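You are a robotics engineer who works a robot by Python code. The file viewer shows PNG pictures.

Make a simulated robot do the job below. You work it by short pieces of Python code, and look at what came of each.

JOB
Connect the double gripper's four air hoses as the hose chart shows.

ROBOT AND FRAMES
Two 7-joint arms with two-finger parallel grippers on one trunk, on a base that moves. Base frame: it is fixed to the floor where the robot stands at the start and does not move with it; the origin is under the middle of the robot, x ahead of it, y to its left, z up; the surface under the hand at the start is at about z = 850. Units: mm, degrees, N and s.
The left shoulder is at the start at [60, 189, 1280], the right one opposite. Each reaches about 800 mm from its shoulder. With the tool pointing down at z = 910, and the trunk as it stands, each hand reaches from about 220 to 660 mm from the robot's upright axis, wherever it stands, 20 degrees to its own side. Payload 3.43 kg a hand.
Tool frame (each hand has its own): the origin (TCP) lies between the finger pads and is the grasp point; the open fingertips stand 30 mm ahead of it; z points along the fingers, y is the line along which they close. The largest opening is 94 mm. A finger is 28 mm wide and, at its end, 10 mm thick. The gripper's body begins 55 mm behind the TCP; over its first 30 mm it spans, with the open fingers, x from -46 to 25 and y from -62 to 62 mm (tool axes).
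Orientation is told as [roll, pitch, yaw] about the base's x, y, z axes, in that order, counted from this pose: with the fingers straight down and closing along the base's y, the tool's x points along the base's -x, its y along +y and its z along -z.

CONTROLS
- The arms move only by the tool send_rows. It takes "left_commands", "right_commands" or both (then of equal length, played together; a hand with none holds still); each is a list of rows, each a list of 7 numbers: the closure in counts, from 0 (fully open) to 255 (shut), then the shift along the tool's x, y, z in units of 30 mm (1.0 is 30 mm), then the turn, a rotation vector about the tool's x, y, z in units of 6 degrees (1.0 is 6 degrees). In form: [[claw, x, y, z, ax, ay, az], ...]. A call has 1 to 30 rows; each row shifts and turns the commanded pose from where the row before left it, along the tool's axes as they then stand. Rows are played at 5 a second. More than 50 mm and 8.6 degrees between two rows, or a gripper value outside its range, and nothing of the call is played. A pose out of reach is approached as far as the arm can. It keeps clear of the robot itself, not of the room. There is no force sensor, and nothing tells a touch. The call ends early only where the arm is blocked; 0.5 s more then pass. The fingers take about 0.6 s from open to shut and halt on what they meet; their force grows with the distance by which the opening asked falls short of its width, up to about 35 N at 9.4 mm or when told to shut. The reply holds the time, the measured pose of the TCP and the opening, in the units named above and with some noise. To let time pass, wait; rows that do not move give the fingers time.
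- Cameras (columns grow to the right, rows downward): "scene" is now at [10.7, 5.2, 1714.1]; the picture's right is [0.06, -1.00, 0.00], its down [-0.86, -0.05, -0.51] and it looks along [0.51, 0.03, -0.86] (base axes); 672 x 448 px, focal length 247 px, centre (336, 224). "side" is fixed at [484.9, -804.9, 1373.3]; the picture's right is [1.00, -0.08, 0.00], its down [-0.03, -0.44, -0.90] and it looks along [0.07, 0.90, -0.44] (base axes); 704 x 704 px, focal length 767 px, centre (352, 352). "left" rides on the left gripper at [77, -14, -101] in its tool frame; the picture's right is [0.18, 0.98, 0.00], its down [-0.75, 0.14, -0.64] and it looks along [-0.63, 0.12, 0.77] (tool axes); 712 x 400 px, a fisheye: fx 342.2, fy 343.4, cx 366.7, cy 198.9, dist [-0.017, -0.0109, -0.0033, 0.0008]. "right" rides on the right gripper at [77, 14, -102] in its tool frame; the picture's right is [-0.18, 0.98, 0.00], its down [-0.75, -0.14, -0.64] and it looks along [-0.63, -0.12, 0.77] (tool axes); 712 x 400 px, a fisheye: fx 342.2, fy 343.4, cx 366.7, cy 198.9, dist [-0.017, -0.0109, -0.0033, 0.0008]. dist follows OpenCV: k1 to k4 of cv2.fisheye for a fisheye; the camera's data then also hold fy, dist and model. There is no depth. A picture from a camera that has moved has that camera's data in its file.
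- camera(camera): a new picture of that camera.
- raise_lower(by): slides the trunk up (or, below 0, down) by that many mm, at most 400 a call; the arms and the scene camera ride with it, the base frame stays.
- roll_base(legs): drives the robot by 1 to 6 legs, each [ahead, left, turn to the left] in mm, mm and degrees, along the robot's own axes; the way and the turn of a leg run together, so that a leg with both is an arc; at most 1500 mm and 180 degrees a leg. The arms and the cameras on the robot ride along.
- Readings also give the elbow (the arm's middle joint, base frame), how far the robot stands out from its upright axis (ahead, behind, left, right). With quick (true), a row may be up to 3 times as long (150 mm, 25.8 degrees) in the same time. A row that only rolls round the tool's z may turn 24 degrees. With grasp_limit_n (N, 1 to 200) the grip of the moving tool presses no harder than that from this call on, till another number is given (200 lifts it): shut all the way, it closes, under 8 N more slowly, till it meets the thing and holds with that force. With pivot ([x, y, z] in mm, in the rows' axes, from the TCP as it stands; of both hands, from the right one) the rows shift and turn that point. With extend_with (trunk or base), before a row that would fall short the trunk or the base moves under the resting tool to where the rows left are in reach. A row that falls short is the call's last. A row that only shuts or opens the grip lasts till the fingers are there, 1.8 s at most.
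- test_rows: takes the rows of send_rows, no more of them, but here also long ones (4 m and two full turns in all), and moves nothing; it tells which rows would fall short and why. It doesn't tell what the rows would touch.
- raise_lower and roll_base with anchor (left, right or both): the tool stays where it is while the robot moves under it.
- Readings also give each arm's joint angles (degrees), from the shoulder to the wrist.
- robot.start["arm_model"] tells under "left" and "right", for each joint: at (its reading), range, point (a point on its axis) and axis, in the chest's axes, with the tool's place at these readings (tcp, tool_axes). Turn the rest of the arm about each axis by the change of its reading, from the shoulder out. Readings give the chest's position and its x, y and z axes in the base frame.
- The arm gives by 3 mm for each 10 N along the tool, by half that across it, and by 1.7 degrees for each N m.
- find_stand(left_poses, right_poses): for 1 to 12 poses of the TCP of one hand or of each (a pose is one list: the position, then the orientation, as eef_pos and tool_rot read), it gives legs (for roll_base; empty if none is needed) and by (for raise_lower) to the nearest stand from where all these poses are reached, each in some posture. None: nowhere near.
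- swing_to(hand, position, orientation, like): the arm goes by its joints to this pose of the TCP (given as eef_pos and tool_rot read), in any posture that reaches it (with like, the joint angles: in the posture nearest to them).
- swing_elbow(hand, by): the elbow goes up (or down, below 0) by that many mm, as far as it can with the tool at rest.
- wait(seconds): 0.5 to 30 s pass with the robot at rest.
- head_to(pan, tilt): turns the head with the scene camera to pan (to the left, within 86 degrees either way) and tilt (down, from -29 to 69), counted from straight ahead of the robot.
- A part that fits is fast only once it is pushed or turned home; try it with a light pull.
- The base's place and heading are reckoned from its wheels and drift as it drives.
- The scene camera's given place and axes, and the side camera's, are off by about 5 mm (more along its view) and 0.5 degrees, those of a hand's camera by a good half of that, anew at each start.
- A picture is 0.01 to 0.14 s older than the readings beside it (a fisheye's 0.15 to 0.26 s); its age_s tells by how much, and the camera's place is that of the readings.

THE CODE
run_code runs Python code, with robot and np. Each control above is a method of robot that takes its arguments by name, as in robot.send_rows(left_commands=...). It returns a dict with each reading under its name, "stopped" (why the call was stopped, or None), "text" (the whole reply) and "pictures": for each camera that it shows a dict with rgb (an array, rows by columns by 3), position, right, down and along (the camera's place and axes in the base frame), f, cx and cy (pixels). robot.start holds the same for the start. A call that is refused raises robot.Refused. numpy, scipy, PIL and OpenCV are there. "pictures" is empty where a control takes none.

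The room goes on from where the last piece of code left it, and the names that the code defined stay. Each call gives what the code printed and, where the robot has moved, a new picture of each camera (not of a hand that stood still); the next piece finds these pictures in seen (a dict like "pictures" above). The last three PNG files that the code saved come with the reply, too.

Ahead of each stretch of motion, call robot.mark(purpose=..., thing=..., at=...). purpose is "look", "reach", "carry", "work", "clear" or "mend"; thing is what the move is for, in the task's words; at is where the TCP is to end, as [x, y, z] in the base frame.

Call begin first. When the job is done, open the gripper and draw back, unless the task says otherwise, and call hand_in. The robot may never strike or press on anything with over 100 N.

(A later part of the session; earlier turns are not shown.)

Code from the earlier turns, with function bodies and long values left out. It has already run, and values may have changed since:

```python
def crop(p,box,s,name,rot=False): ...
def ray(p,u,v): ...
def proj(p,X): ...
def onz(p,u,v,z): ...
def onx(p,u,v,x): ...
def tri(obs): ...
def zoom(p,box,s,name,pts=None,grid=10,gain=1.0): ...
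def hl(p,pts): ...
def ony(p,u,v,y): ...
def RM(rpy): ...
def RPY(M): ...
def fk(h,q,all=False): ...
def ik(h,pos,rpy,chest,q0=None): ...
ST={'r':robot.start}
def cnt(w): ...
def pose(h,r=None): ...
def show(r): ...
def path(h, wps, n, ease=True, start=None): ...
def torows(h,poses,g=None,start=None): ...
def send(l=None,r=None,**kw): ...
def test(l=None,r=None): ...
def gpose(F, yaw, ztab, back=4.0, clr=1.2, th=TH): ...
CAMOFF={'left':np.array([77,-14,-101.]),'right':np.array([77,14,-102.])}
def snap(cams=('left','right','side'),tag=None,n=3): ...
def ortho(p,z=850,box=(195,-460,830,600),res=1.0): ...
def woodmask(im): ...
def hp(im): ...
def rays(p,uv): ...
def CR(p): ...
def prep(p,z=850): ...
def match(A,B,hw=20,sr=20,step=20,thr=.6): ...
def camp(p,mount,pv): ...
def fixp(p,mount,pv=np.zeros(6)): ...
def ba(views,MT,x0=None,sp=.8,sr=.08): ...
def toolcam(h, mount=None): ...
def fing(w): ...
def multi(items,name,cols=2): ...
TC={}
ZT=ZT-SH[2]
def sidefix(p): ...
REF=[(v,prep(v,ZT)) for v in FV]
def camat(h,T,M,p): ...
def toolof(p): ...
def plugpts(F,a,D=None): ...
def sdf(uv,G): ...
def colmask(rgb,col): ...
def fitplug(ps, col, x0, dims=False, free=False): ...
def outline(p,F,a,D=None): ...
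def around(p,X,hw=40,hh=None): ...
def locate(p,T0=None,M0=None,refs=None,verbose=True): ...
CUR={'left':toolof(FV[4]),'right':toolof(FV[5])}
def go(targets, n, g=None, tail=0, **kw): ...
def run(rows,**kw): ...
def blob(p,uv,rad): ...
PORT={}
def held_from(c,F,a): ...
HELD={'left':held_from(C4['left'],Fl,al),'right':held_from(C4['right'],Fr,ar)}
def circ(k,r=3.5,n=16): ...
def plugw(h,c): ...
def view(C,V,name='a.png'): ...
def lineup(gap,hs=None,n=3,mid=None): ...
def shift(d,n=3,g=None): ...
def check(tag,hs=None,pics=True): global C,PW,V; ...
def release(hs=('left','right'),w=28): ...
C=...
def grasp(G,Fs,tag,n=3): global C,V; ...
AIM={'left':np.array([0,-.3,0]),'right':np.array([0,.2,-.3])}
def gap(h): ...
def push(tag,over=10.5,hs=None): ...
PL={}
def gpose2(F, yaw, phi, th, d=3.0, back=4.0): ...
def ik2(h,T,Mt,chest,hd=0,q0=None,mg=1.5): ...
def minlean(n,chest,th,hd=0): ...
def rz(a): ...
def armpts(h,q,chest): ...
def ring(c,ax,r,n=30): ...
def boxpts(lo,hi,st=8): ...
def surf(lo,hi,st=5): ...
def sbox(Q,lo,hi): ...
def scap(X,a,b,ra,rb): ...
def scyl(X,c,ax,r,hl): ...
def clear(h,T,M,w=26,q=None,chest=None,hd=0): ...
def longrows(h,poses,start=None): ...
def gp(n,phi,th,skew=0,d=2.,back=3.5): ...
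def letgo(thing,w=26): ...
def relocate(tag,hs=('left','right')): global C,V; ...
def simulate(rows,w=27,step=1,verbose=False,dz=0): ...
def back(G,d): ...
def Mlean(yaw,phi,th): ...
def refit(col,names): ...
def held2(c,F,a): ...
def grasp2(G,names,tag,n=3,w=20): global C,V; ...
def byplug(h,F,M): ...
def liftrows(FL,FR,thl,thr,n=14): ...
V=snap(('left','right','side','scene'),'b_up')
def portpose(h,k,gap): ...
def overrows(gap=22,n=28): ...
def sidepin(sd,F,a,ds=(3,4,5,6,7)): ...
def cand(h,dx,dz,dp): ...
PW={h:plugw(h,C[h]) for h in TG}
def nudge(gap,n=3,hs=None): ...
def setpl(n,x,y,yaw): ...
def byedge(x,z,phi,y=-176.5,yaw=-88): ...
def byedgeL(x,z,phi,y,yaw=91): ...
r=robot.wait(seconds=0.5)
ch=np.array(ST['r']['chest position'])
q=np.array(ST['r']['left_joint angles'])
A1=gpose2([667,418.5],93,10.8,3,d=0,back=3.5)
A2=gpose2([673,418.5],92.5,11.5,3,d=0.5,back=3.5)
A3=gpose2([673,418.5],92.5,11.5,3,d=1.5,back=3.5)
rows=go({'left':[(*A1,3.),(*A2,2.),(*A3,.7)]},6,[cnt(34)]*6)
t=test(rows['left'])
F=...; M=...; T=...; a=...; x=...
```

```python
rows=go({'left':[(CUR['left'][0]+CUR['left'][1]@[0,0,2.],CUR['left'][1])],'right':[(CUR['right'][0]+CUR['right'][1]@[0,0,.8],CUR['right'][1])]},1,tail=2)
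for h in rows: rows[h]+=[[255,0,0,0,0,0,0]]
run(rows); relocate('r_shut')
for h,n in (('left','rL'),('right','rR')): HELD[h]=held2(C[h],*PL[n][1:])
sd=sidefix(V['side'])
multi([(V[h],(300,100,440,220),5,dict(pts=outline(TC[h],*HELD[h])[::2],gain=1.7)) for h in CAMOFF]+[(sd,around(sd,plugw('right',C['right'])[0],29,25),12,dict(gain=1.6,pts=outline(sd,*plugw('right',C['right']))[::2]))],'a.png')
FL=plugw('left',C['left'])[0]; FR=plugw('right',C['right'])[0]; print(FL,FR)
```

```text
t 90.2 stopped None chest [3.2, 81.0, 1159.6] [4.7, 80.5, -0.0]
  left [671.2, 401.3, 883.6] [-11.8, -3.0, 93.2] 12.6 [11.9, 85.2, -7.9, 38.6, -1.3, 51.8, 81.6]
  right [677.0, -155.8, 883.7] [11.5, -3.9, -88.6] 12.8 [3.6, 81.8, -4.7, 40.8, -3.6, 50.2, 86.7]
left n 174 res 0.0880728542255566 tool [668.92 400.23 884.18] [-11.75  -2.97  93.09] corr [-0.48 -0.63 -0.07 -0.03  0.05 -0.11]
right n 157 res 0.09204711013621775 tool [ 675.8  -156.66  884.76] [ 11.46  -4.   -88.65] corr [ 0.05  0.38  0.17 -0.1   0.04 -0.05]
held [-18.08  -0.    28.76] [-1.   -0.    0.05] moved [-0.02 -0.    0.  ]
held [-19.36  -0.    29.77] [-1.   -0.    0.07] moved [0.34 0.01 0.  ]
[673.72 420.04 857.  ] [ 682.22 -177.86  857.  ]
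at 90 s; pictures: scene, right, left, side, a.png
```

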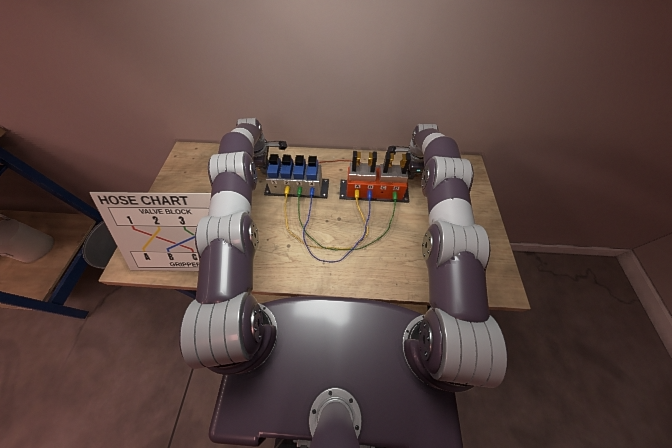

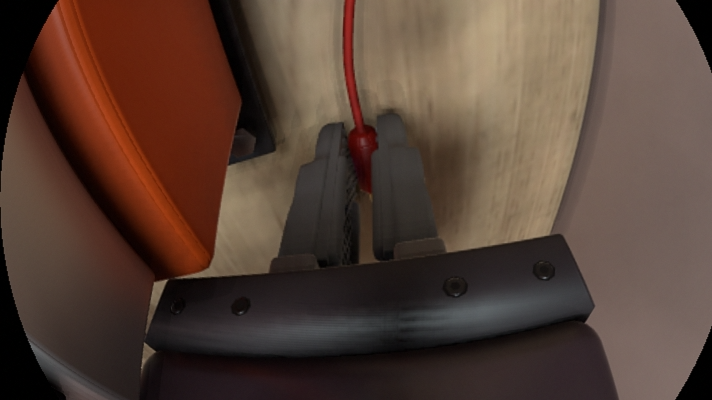

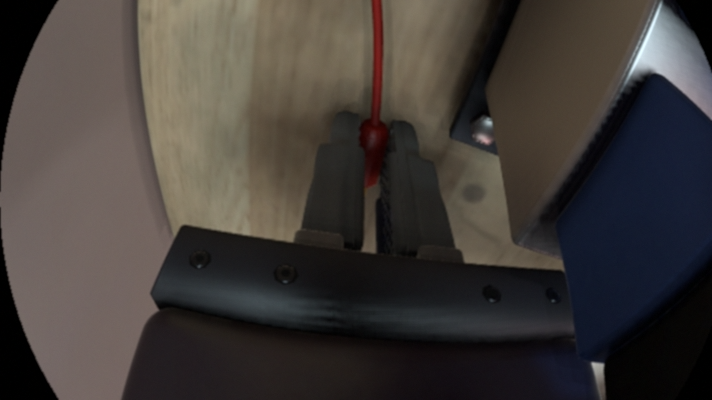

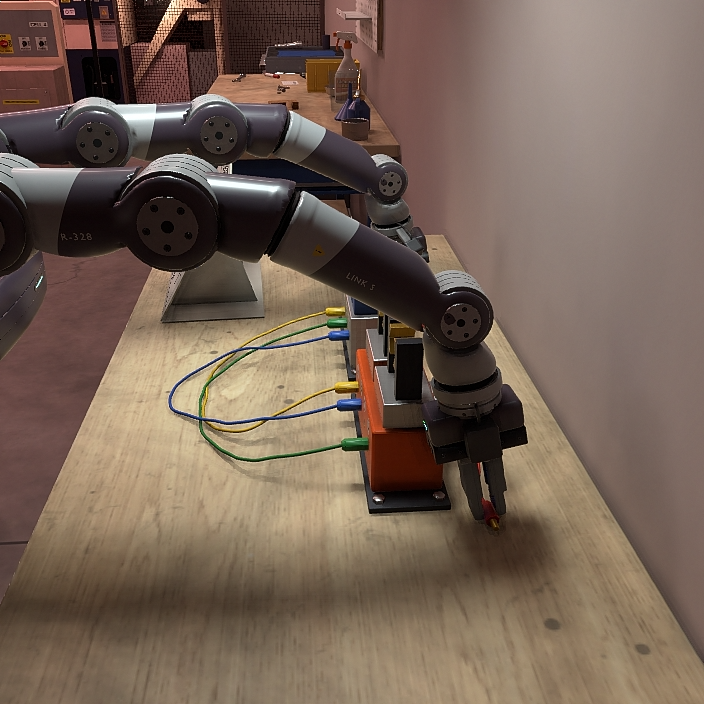

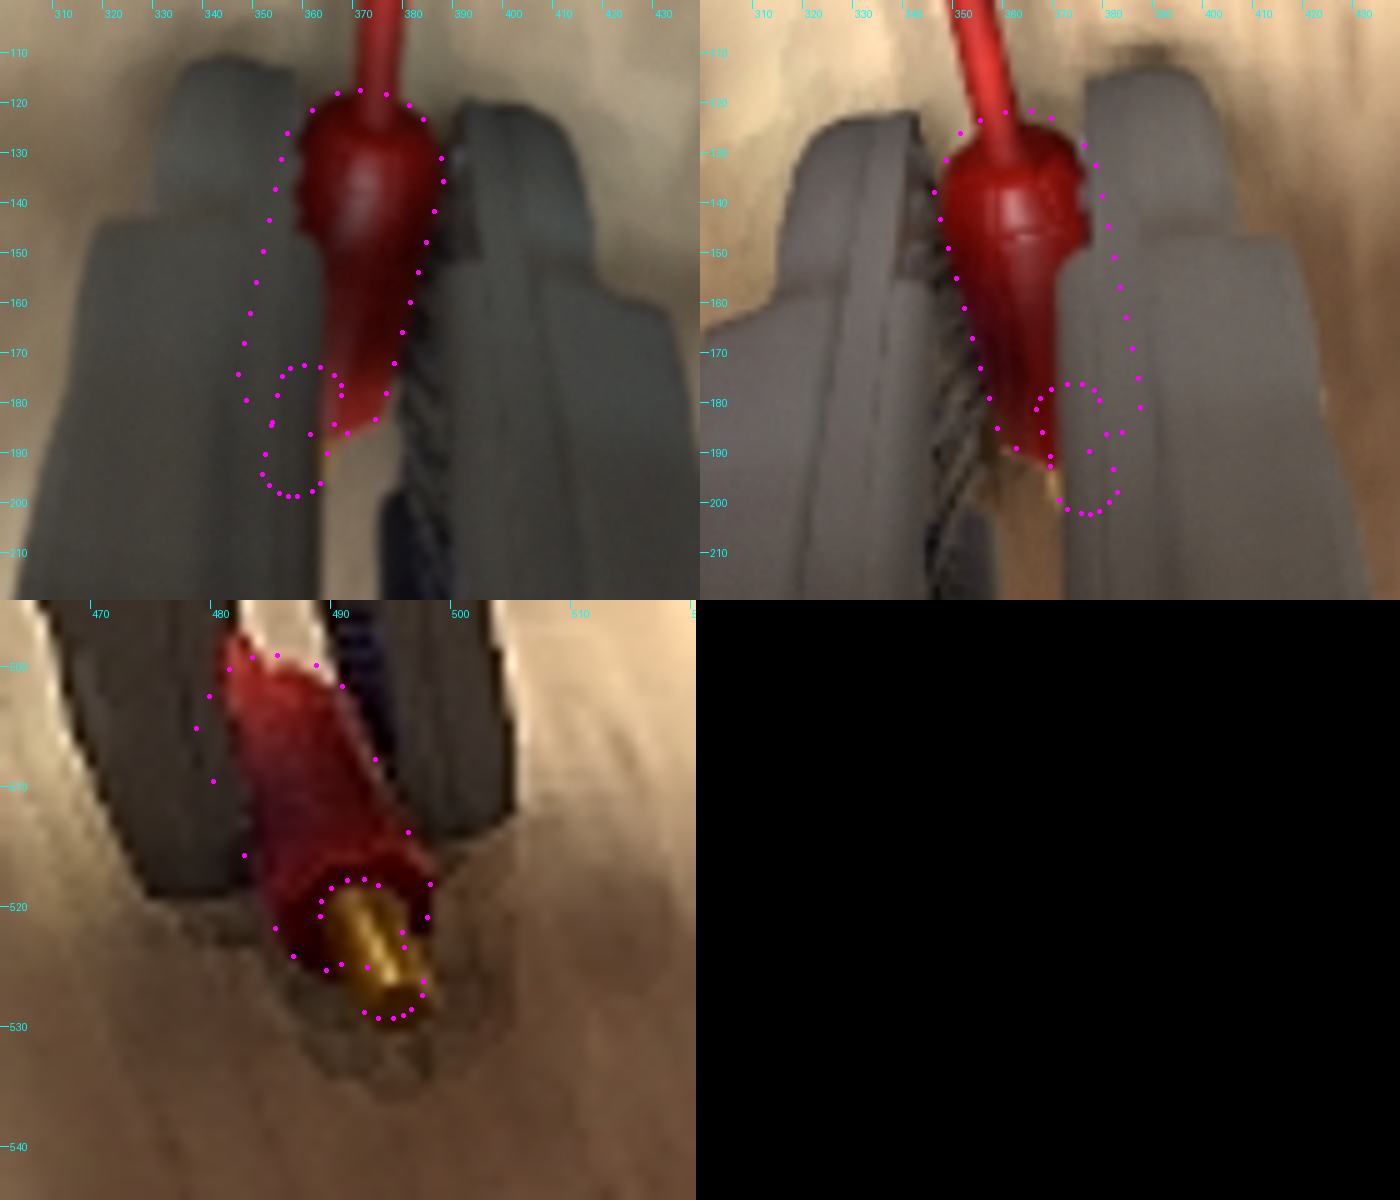

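```python
HELD['right']=cand('right',.8,0,0)
FR=plugw('right',C['right'])[0]
rows=go({'left':[(*byplug('left',FL+[1,2,35],Mlean(93,13.8,3)),2.),(*byplug('left',FL+[-3,5,110],Mlean(92,21,3)),3.),(*byplug('left',[660,426.5,1122],Mlean(90,32,3)),5.)],
         'right':[(*byplug('right',FR+[-1,-2,35],Mlean(-89,13,4)),2.),(*byplug('right',FR+[-6,-4,110],Mlean(-90,20.5,4)),3.),(*byplug('right',[660,-184,1122],Mlean(-90,32,4)),5.)]},14)
simulate(rows,14); t=test(rows['left'],rows['right'])
if 'every row is in reach' in t['text']:
    robot.mark(purpose='carry',thing='red hose over the blocks to ports 1 and C',at=portpose('left','1',21)[0].tolist())
    run(rows)
    V=snap(('left','right','side','scene'),'r_up'); SC=V['scene']
    multi([(V[h],(300,100,440,220),5,dict(pts=outline(TC[h],*HELD[h])[::2],gain=1.7)) for h in CAMOFF],'a.png')
    zoom(SC,(210,90,460,200),6,'b.png',pts=np.vstack([proj(SC,[[660,y,z] for y in np.linspace(-150,396,9)]) for z in (1122,1080,1034)]),grid=20,gain=1.5)
```

```text
left [((11.8, 'wrist', 'valve'), 0, np.float64(0.0)), ((13.2, 'body', 'valve'), 1, np.float64(0.0)), ((17.9, 'body', 'valve'), 2, np.float64(0.0)), ((21.4, 'body', 'valve'), 3, np.float64(0.0))] max ik err 0.0
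right [((8.1, 'body', 'grip'), 0, np.float64(0.0)), ((9.4, 'body', 'grip'), 1, np.float64(0.0)), ((13.8, 'body', 'grip'), 2, np.float64(0.0)), ((15.2, 'body', 'grip'), 3, np.float64(0.0))] max ik err 0.0
every row is in reach
t 93.6 stopped None chest [3.6, 80.1, 1158.7] [4.7, 80.5, -0.0]
  left [648.1, 409.2, 1146.6] [-31.7, -2.7, 91.8] 12.6 [15.0, 41.2, -3.9, 73.1, 7.7, 38.2, 71.3]
  right [648.9, -161.3, 1144.2] [32.0, -3.3, -92.3] 12.9 [4.6, 36.0, 0.8, 76.3, -2.8, 34.7, 88.5]
at 94 s; pictures: scene, right, left, side, a.png, b.png
```

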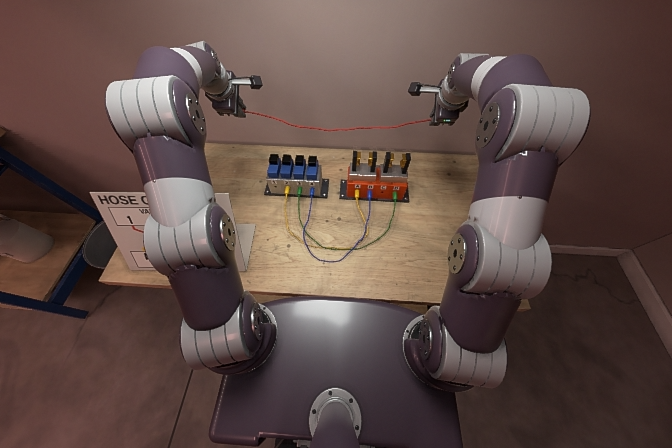

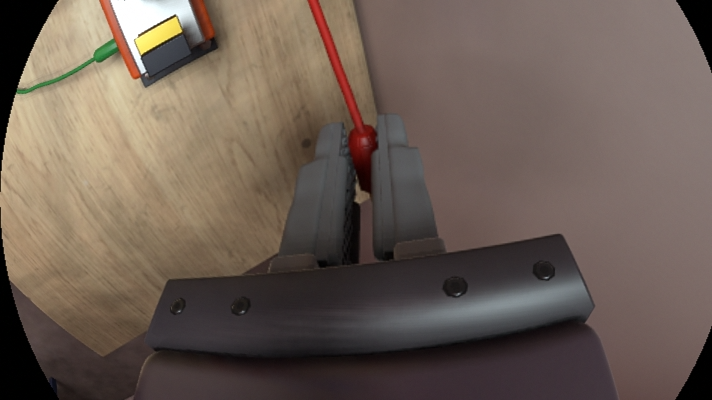

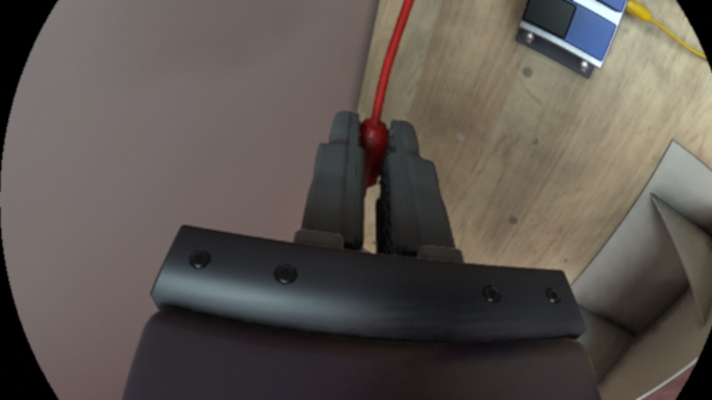

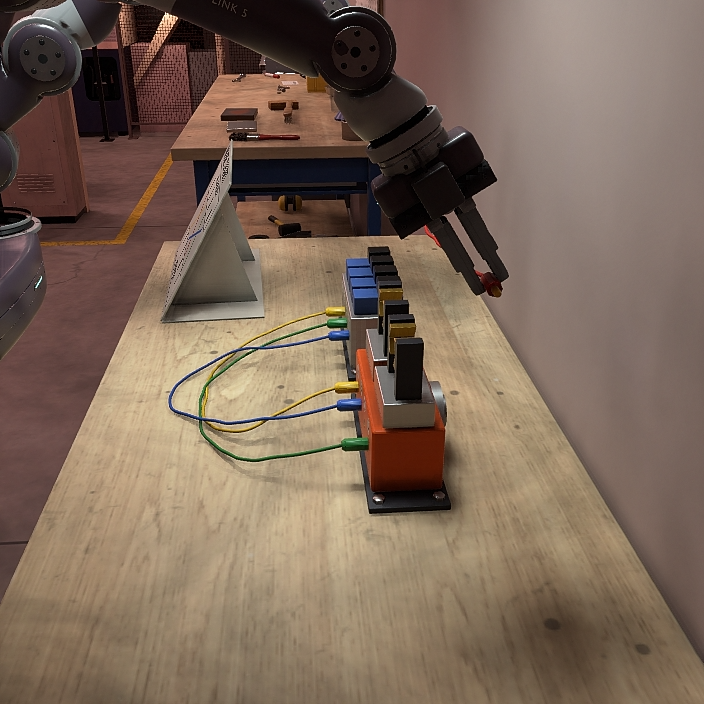

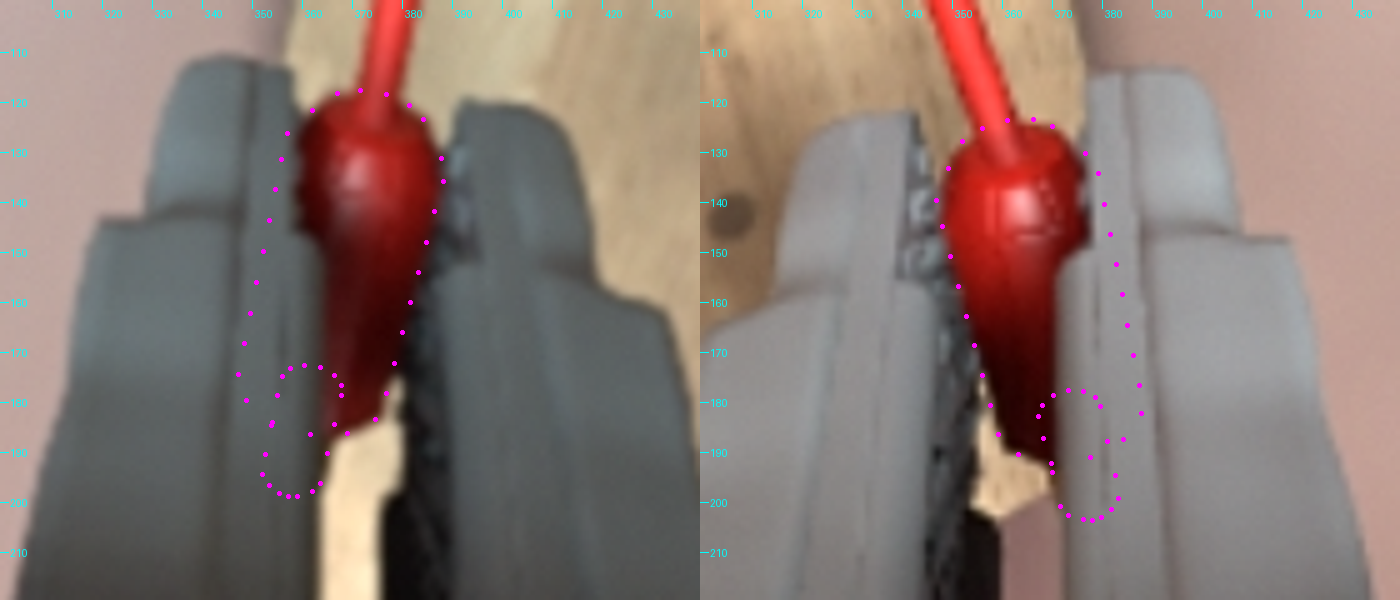

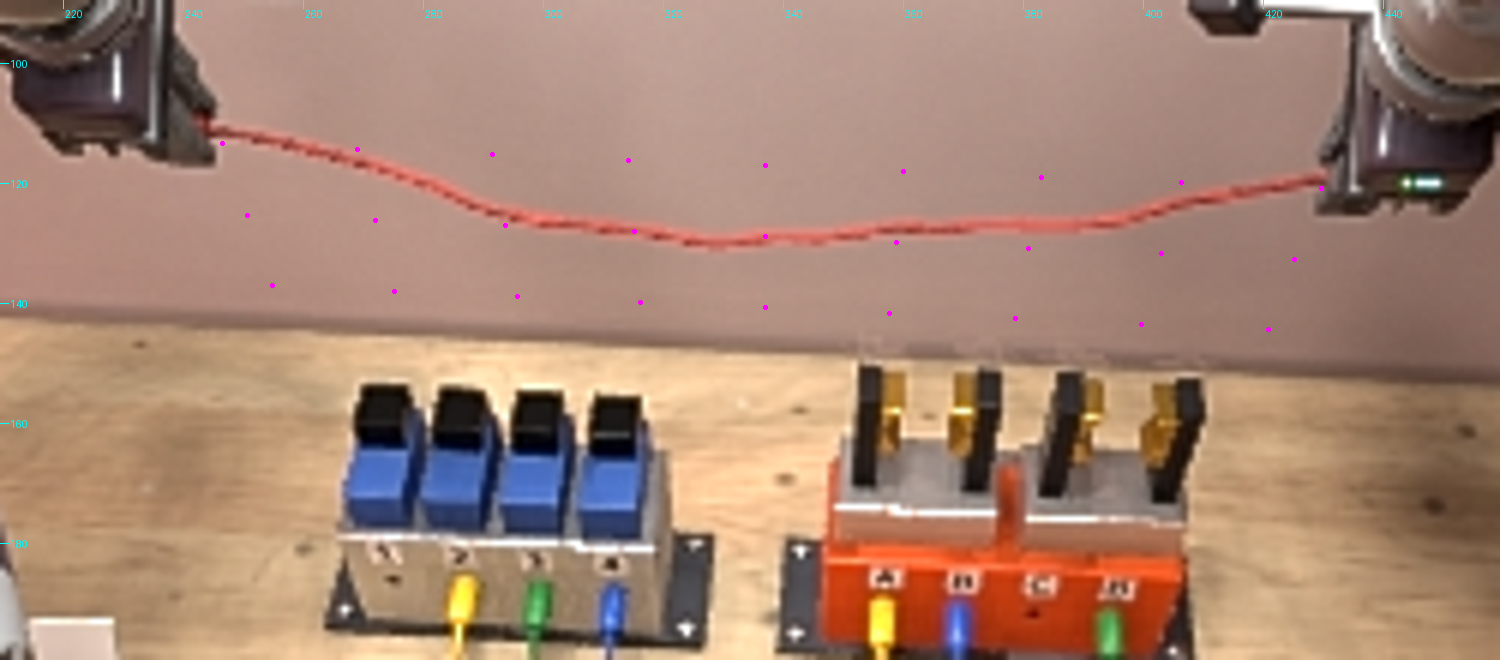

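```python
TG={'left':'1','right':'C'}; EXTRA={'left':0.7,'right':1.2}
pl=portpose('left','1',22); pr=portpose('right','C',22); yl,yr=pl[0][1],pr[0][1]
rows=go({'left':[(*byplug('left',[540,424,1120],Mlean(88,21,4)),4.),(*byplug('left',[495,368,1040],Mlean(50,8,4)),5.),(*byplug('left',[490,yl+2,935],Mlean(10,1,4)),5.5),(pl[0]+[-16,0,2],pl[1],2.5),(*pl,1.5)],
         'right':[(*byplug('right',[540,-181,1120],Mlean(-88,21,5)),4.),(*byplug('right',[495,-110,1040],Mlean(-50,8,5)),5.),(*byplug('right',[490,yr-6,935],Mlean(-10,1,5)),5.5),(pr[0]+[-16,0,2],pr[1],2.5),(*pr,1.5)]},27)
simulate(rows,14); t=test(rows['left'],rows['right'])
print(clear('right',*portpose('right','C',0),14)[:3],clear('left',*portpose('left','1',0),14)[:3])
```

```text
left [((25.4, 'fing', 'valve'), 26, np.float64(0.0)), ((28.0, 'box', 'valve'), 25, np.float64(0.0)), ((30.8, 'box', 'valve'), 24, np.float64(0.0)), ((32.8, 'body', 'chart'), 16, np.float64(0.0))] max ik err 0.0
right [((28.3, 'fing', 'grip'), 26, np.float64(0.0)), ((31.3, 'fing', 'grip'), 25, np.float64(0.0)), ((37.5, 'fing', 'grip'), 24, np.float64(0.0)), ((45.4, 'box', 'grip'), 23, np.float64(0.0))] max ik err 0.0
every row is in reach
[(6.5, 'fing', 'grip'), (9.1, 'box', 'grip'), (23.8, 'wrist', 'grip')] [(3.4, 'fing', 'valve'), (18.9, 'body', 'valve'), (20.1, 'box', 'valve')]
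at 94 s; pictures: scene, side
```

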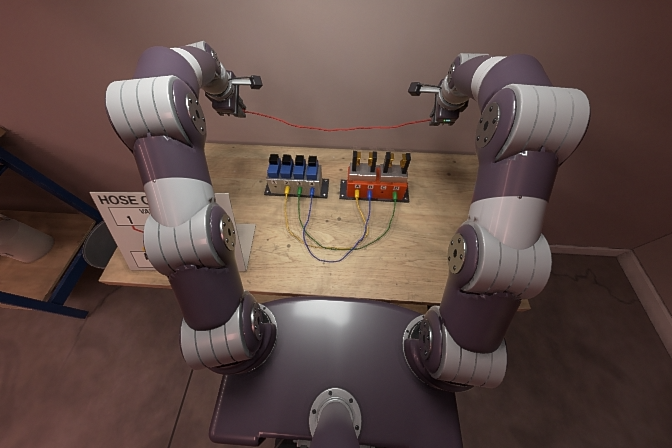

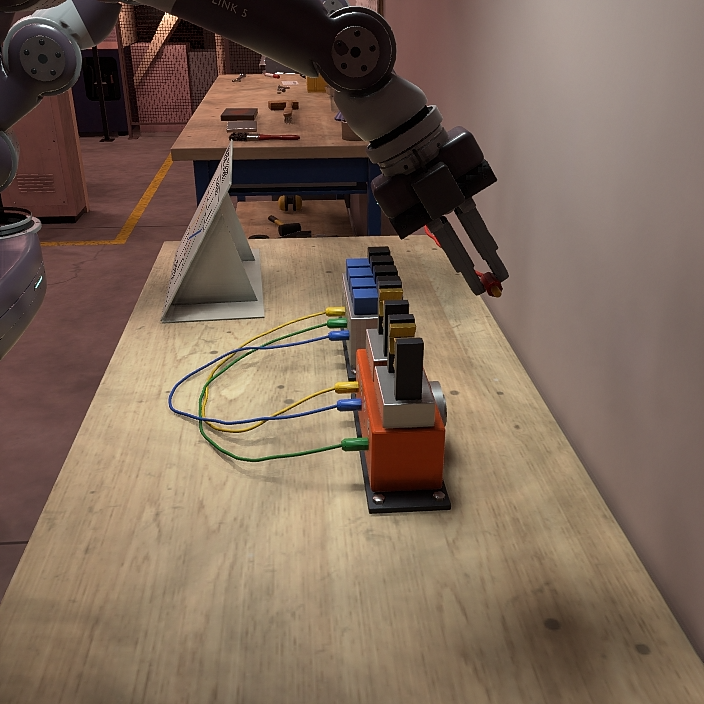

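```python
run(rows); BIAS={'left':np.array([-2.3,-.8,.8]),'right':np.array([-2.,-.2,.3])}; check('r_port')
```

```text
t 100.3 stopped None chest [1.6, 82.0, 1163.9] [4.7, 80.5, -0.0]
  left [519.3, 332.5, 926.0] [-0.2, -3.6, 0.0] 12.6 [8.3, 45.4, 11.3, 88.2, 1.6, 31.4, -9.6]
  right [517.8, -43.7, 926.8] [0.1, -5.3, 0.2] 12.9 [-8.4, 42.7, 15.0, 88.1, -1.3, 28.9, 9.3]
left n 871 res 0.13893053835097083 tool [517.73 331.61 927.11] [-0.3  -3.7   0.45] corr [ 0.73 -0.09  0.31 -0.1  -0.1   0.44]
right n 1489 res 0.12615759998855589 tool [516.6  -43.21 926.63] [ 0.09 -5.22  0.22] corr [ 0.8   0.69 -0.47 -0.01  0.08  0.02]
left 1 gap 21.26 tip off y,z [-1.75 -0.04] axis [57.29  0.43  0.67]
right C gap 19.77 tip off y,z [ 0.24 -0.57] axis [57.29  0.23  1.14]
at 100 s; pictures: scene, right, left, side, a.png
```

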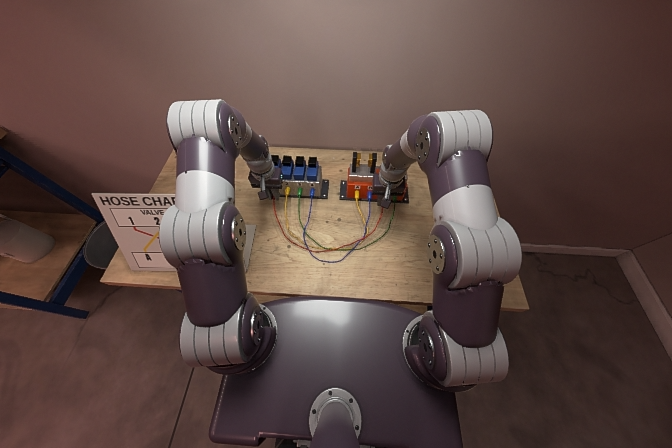

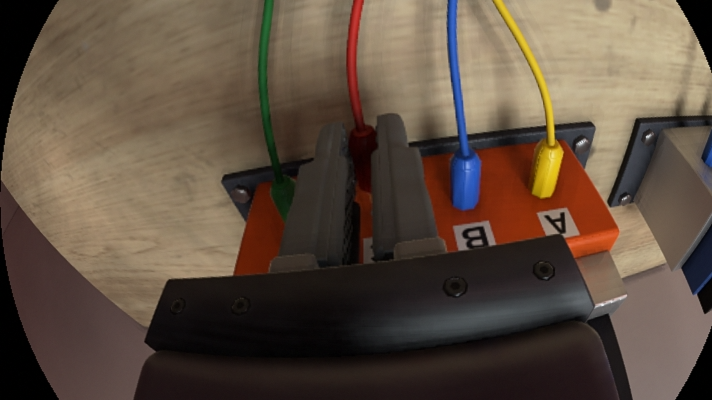

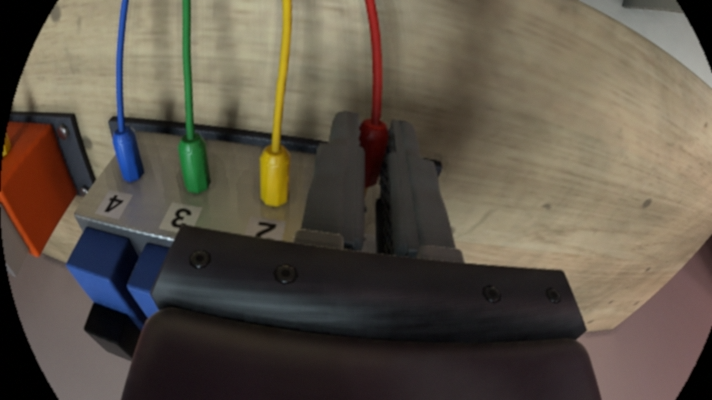

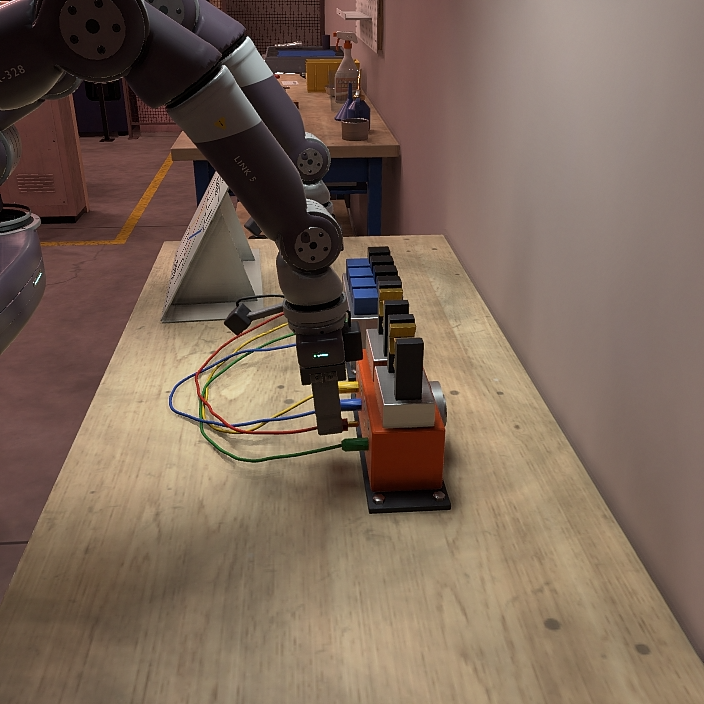

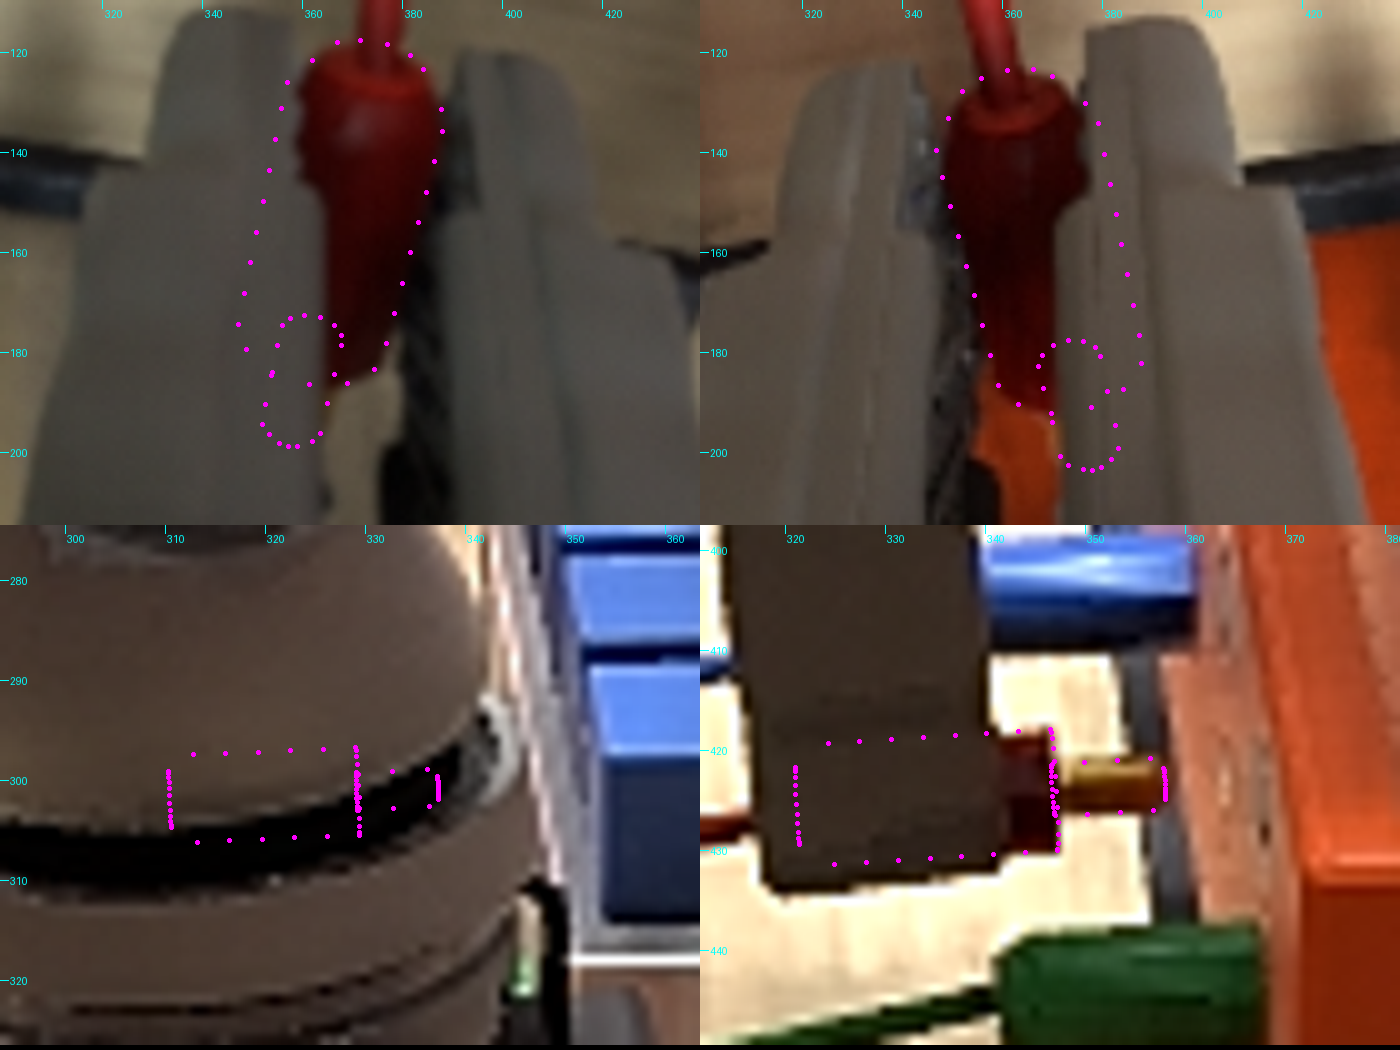

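```python
AIM['left']=np.array([0,-.3,-.4])
robot.mark(purpose='work',thing='push red plugs into ports 1 and C',at=portpose('left','1',0)[0].tolist())
nudge(15); check('r14',pics=False)
err=max(np.abs((PW[h][0]+13*PW[h][1]-PORT[TG[h]]-AIM[h])[1:]).max() for h in TG); print(err)
if err<1.3: LAG=push('r'); print(LAG)
```

```text
t 101.1 stopped None chest [1.5, 82.1, 1163.9] [4.7, 80.5, -0.0]
  left [527.0, 335.3, 926.7] [-0.2, -3.6, 0.0] 12.6 [8.3, 46.7, 10.6, 86.3, 1.6, 32.7, -9.6]
  right [521.9, -41.8, 927.1] [0.1, -5.3, 0.2] 12.8 [-8.3, 43.4, 14.7, 87.1, -1.2, 29.6, 9.1]
left n 907 res 0.14132037806907002 tool [523.6  332.97 926.84] [-0.33 -3.64 -0.04] corr [-1.47 -1.48 -0.82 -0.13 -0.04 -0.05]
right n 1448 res 0.12748005278449978 tool [519.98 -42.4  926.49] [ 0.08 -5.19  0.23] corr [-0.32 -0.74 -0.67 -0.02  0.11  0.03]
left 1 gap 15.42 tip off y,z [-0.69 -0.35] axis [57.3  -0.06  0.61]
right C gap 16.4 tip off y,z [ 1.05 -0.73] axis [57.29  0.24  1.11]
0.8481008202680898
t 102.3 stopped None chest [1.4, 80.7, 1163.2] [4.6, 80.5, -0.0]
  left [532.3, 334.3, 925.8] [-0.3, -3.0, -0.1] 13.0 [8.3, 48.5, 9.7, 83.8, 1.5, 35.0, -9.6]
  right [530.5, -42.8, 927.2] [0.1, -5.2, 0.1] 12.8 [-8.2, 45.2, 13.6, 84.4, -1.2, 31.7, 9.1]
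left n 887 res 0.14960379828779183 tool [529.46 333.69 926.62] [-0.45 -3.03 -0.14] corr [-0.17  0.98  0.28 -0.15 -0.03 -0.05]
right n 1407 res 0.13433105343850146 tool [527.9  -43.23 927.49] [ 0.04 -5.04  0.19] corr [-0.84 -0.2   0.56 -0.06  0.16  0.09]
left 1 gap 9.85 tip off y,z [-0.09 -0.91] axis [57.3  -0.16 -0.01]
right C gap 8.55 tip off y,z [0.17 0.17] axis [57.29  0.19  0.97]
t 103.5 stopped None chest [-3.1, 81.2, 1163.8] [4.5, 80.5, -0.0]
  left [542.1, 335.9, 925.4] [-0.6, -2.2, -0.2] 13.0 [8.0, 51.5, 8.2, 79.6, 1.4, 38.7, -9.2]
  right [538.9, -43.3, 928.8] [0.2, -4.1, 0.3] 12.8 [-7.8, 47.9, 12.2, 80.7, -0.6, 35.0, 7.9]
left n 868 res 0.15327806433705557 tool [539.86 333.75 926.93] [-0.52 -2.43 -0.12] corr [ 0.51 -1.06  0.85  0.08 -0.23  0.08]
right n 1343 res 0.13875868808849842 tool [537.02 -43.29 927.97] [ 0.09 -4.29  0.31] corr [ 0.3   0.33 -0.84 -0.11 -0.2  -0.  ]
left 1 gap -0.25 tip off y,z [-0.06 -0.94] axis [57.3  -0.15 -0.6 ]
right C gap -0.2 tip off y,z [0.2  0.19] axis [57.3   0.31  0.22]
{'left': np.float64(10.245395068356515), 'right': np.float64(10.301480676861729)}
at 103 s; pictures: scene, right, left, side, a.png
```

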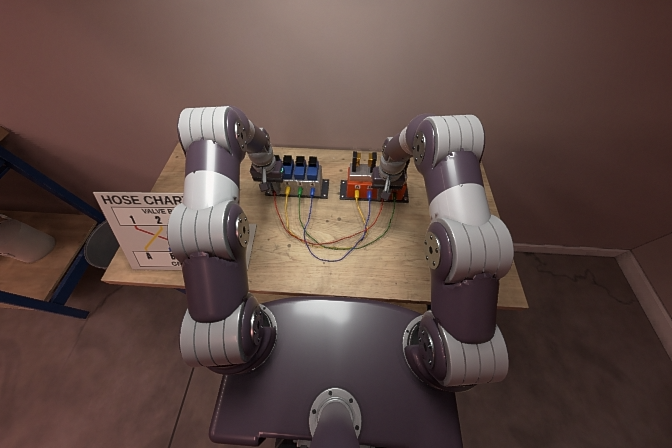

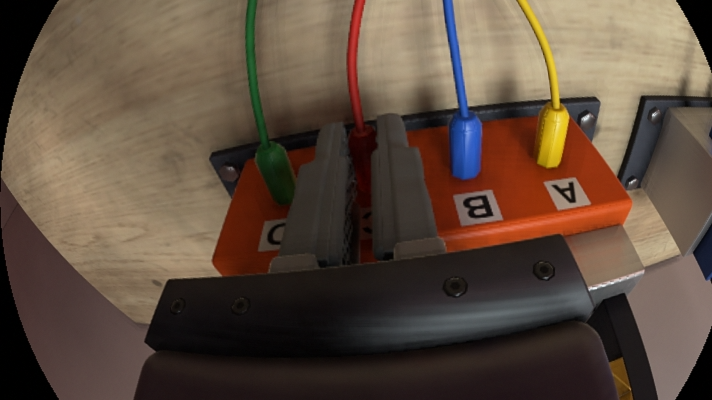

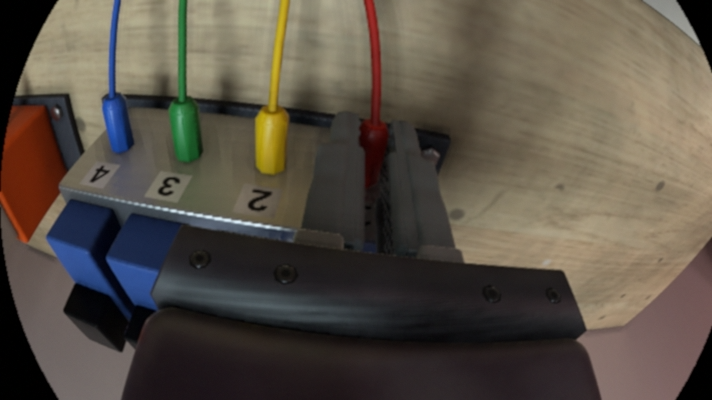

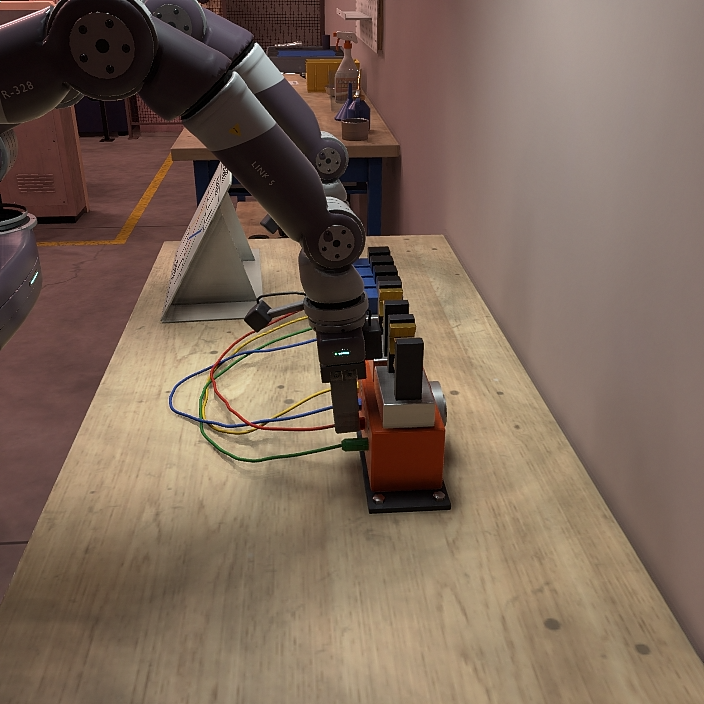

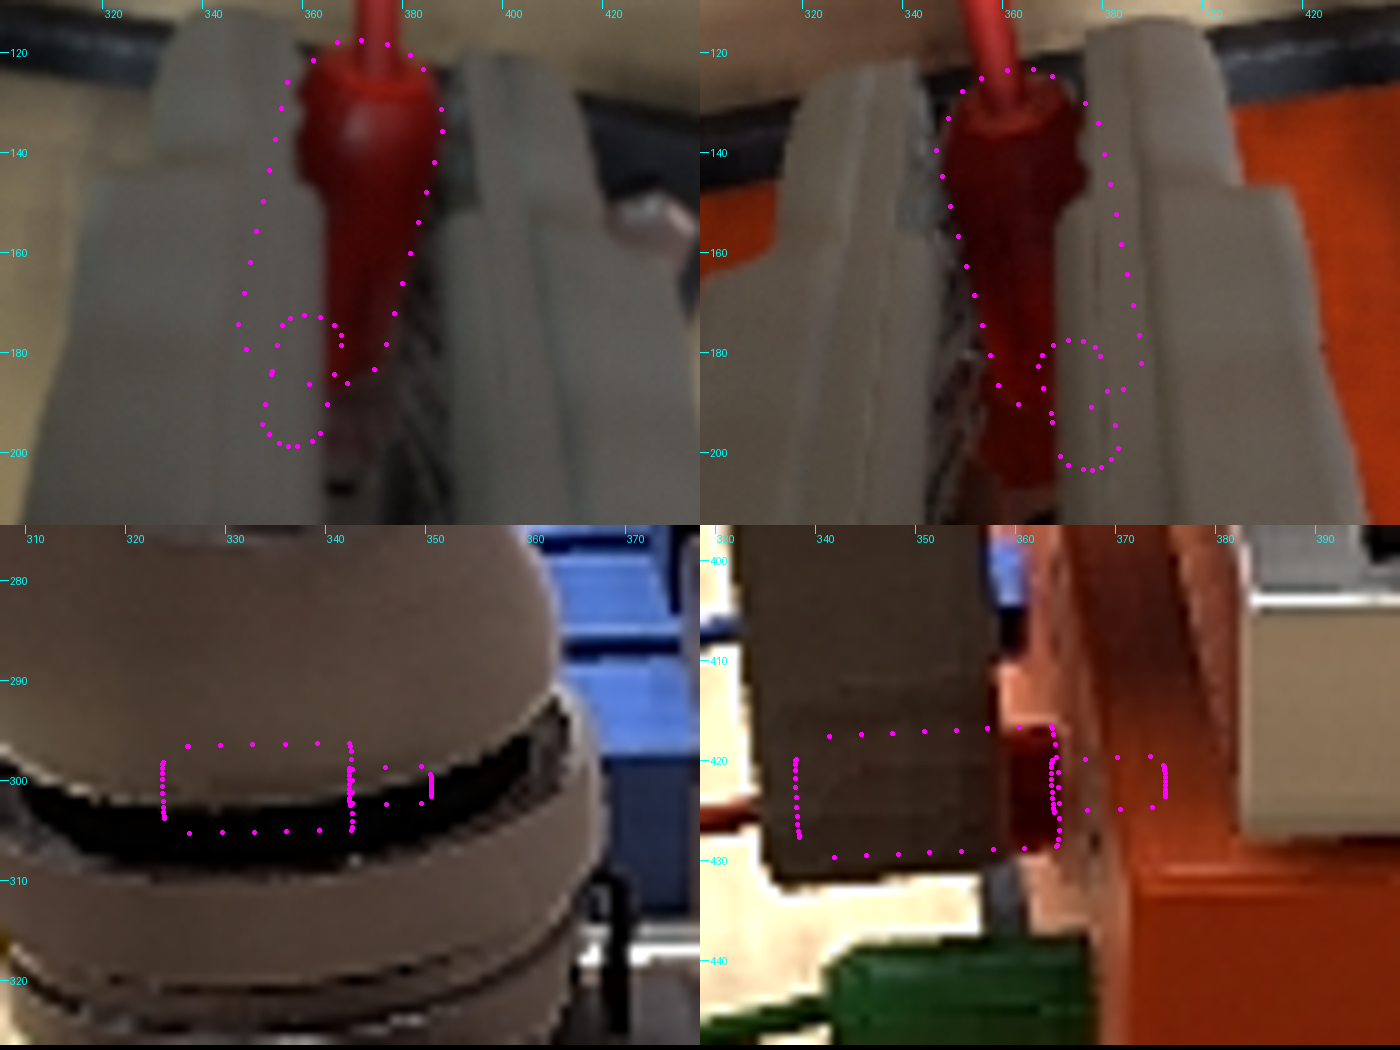

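```python
shift({h:[-(LAG[h]+2.5),0,0] for h in TG},4); check('rpull',pics=False)
if max(gap(h) for h in TG)<.5:
    letgo('red hose'); relocate('final1')
    sd=sidefix(V['side']); ax=np.array([1.,0,0])
    def allout(p,ks): return np.vstack([outline(p,PORT[k]+[.4,0,0],ax)[::2] for k in ks])
    multi([(C['left'],(90,60,440,200),4,dict(gain=1.5,grid=0,pts=allout(C['left'],'1234'))),(C['right'],(240,70,590,210),4,dict(gain=1.5,grid=0,pts=allout(C['right'],'ABCD')))],'a.png',1)
```

```text
t 104.4 stopped None chest [3.6, 81.0, 1163.4] [5.2, 80.5, -0.0]
  left [540.6, 335.3, 925.8] [-0.4, -3.4, -0.2] 13.0 [8.3, 49.0, 9.5, 82.8, 1.6, 35.3, -9.7]
  right [536.5, -43.4, 927.6] [0.2, -5.4, 0.2] 12.8 [-8.1, 45.5, 13.5, 83.7, -1.1, 31.8, 8.8]
left n 880 res 0.14699113697480928 tool [539.45 333.78 926.61] [-0.39 -3.15 -0.09] corr [ 1.34  0.1  -0.3   0.01  0.25  0.11]
right n 1333 res 0.12807467261766756 tool [536.58 -43.33 927.63] [ 0.09 -5.01  0.25] corr [ 2.11  0.23  0.44 -0.11  0.39  0.04]
left 1 gap -0.19 tip off y,z [ 0.05 -0.85] axis [57.3  -0.11  0.12]
right C gap -0.11 tip off y,z [0.13 0.3 ] axis [57.29  0.26  0.94]
t 106.3 stopped None chest [3.6, 81.1, 1164.0] [4.8, 80.5, -0.0]
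  left [524.3, 336.5, 966.2] [-0.1, -3.4, 0.4] 25.6 [8.4, 41.7, 9.5, 87.9, 0.7, 37.4, -8.6]
  right [522.6, -43.0, 967.5] [0.0, -5.0, -0.1] 25.6 [-8.3, 38.9, 13.1, 88.0, -1.0, 34.8, 9.3]
left n 968 res 0.15714061661585402 tool [523.24 334.42 966.87] [ 0.08 -3.4   0.3 ] corr [ 0.77 -0.51 -0.29  0.18 -0.   -0.08]
right n 1728 res 0.12724221500979815 tool [520.92 -42.85 967.82] [ 0.12 -5.09 -0.09] corr [-0.71  0.19  0.51  0.12 -0.09  0.02]
at 106 s; pictures: scene, right, left, side, a.png
```

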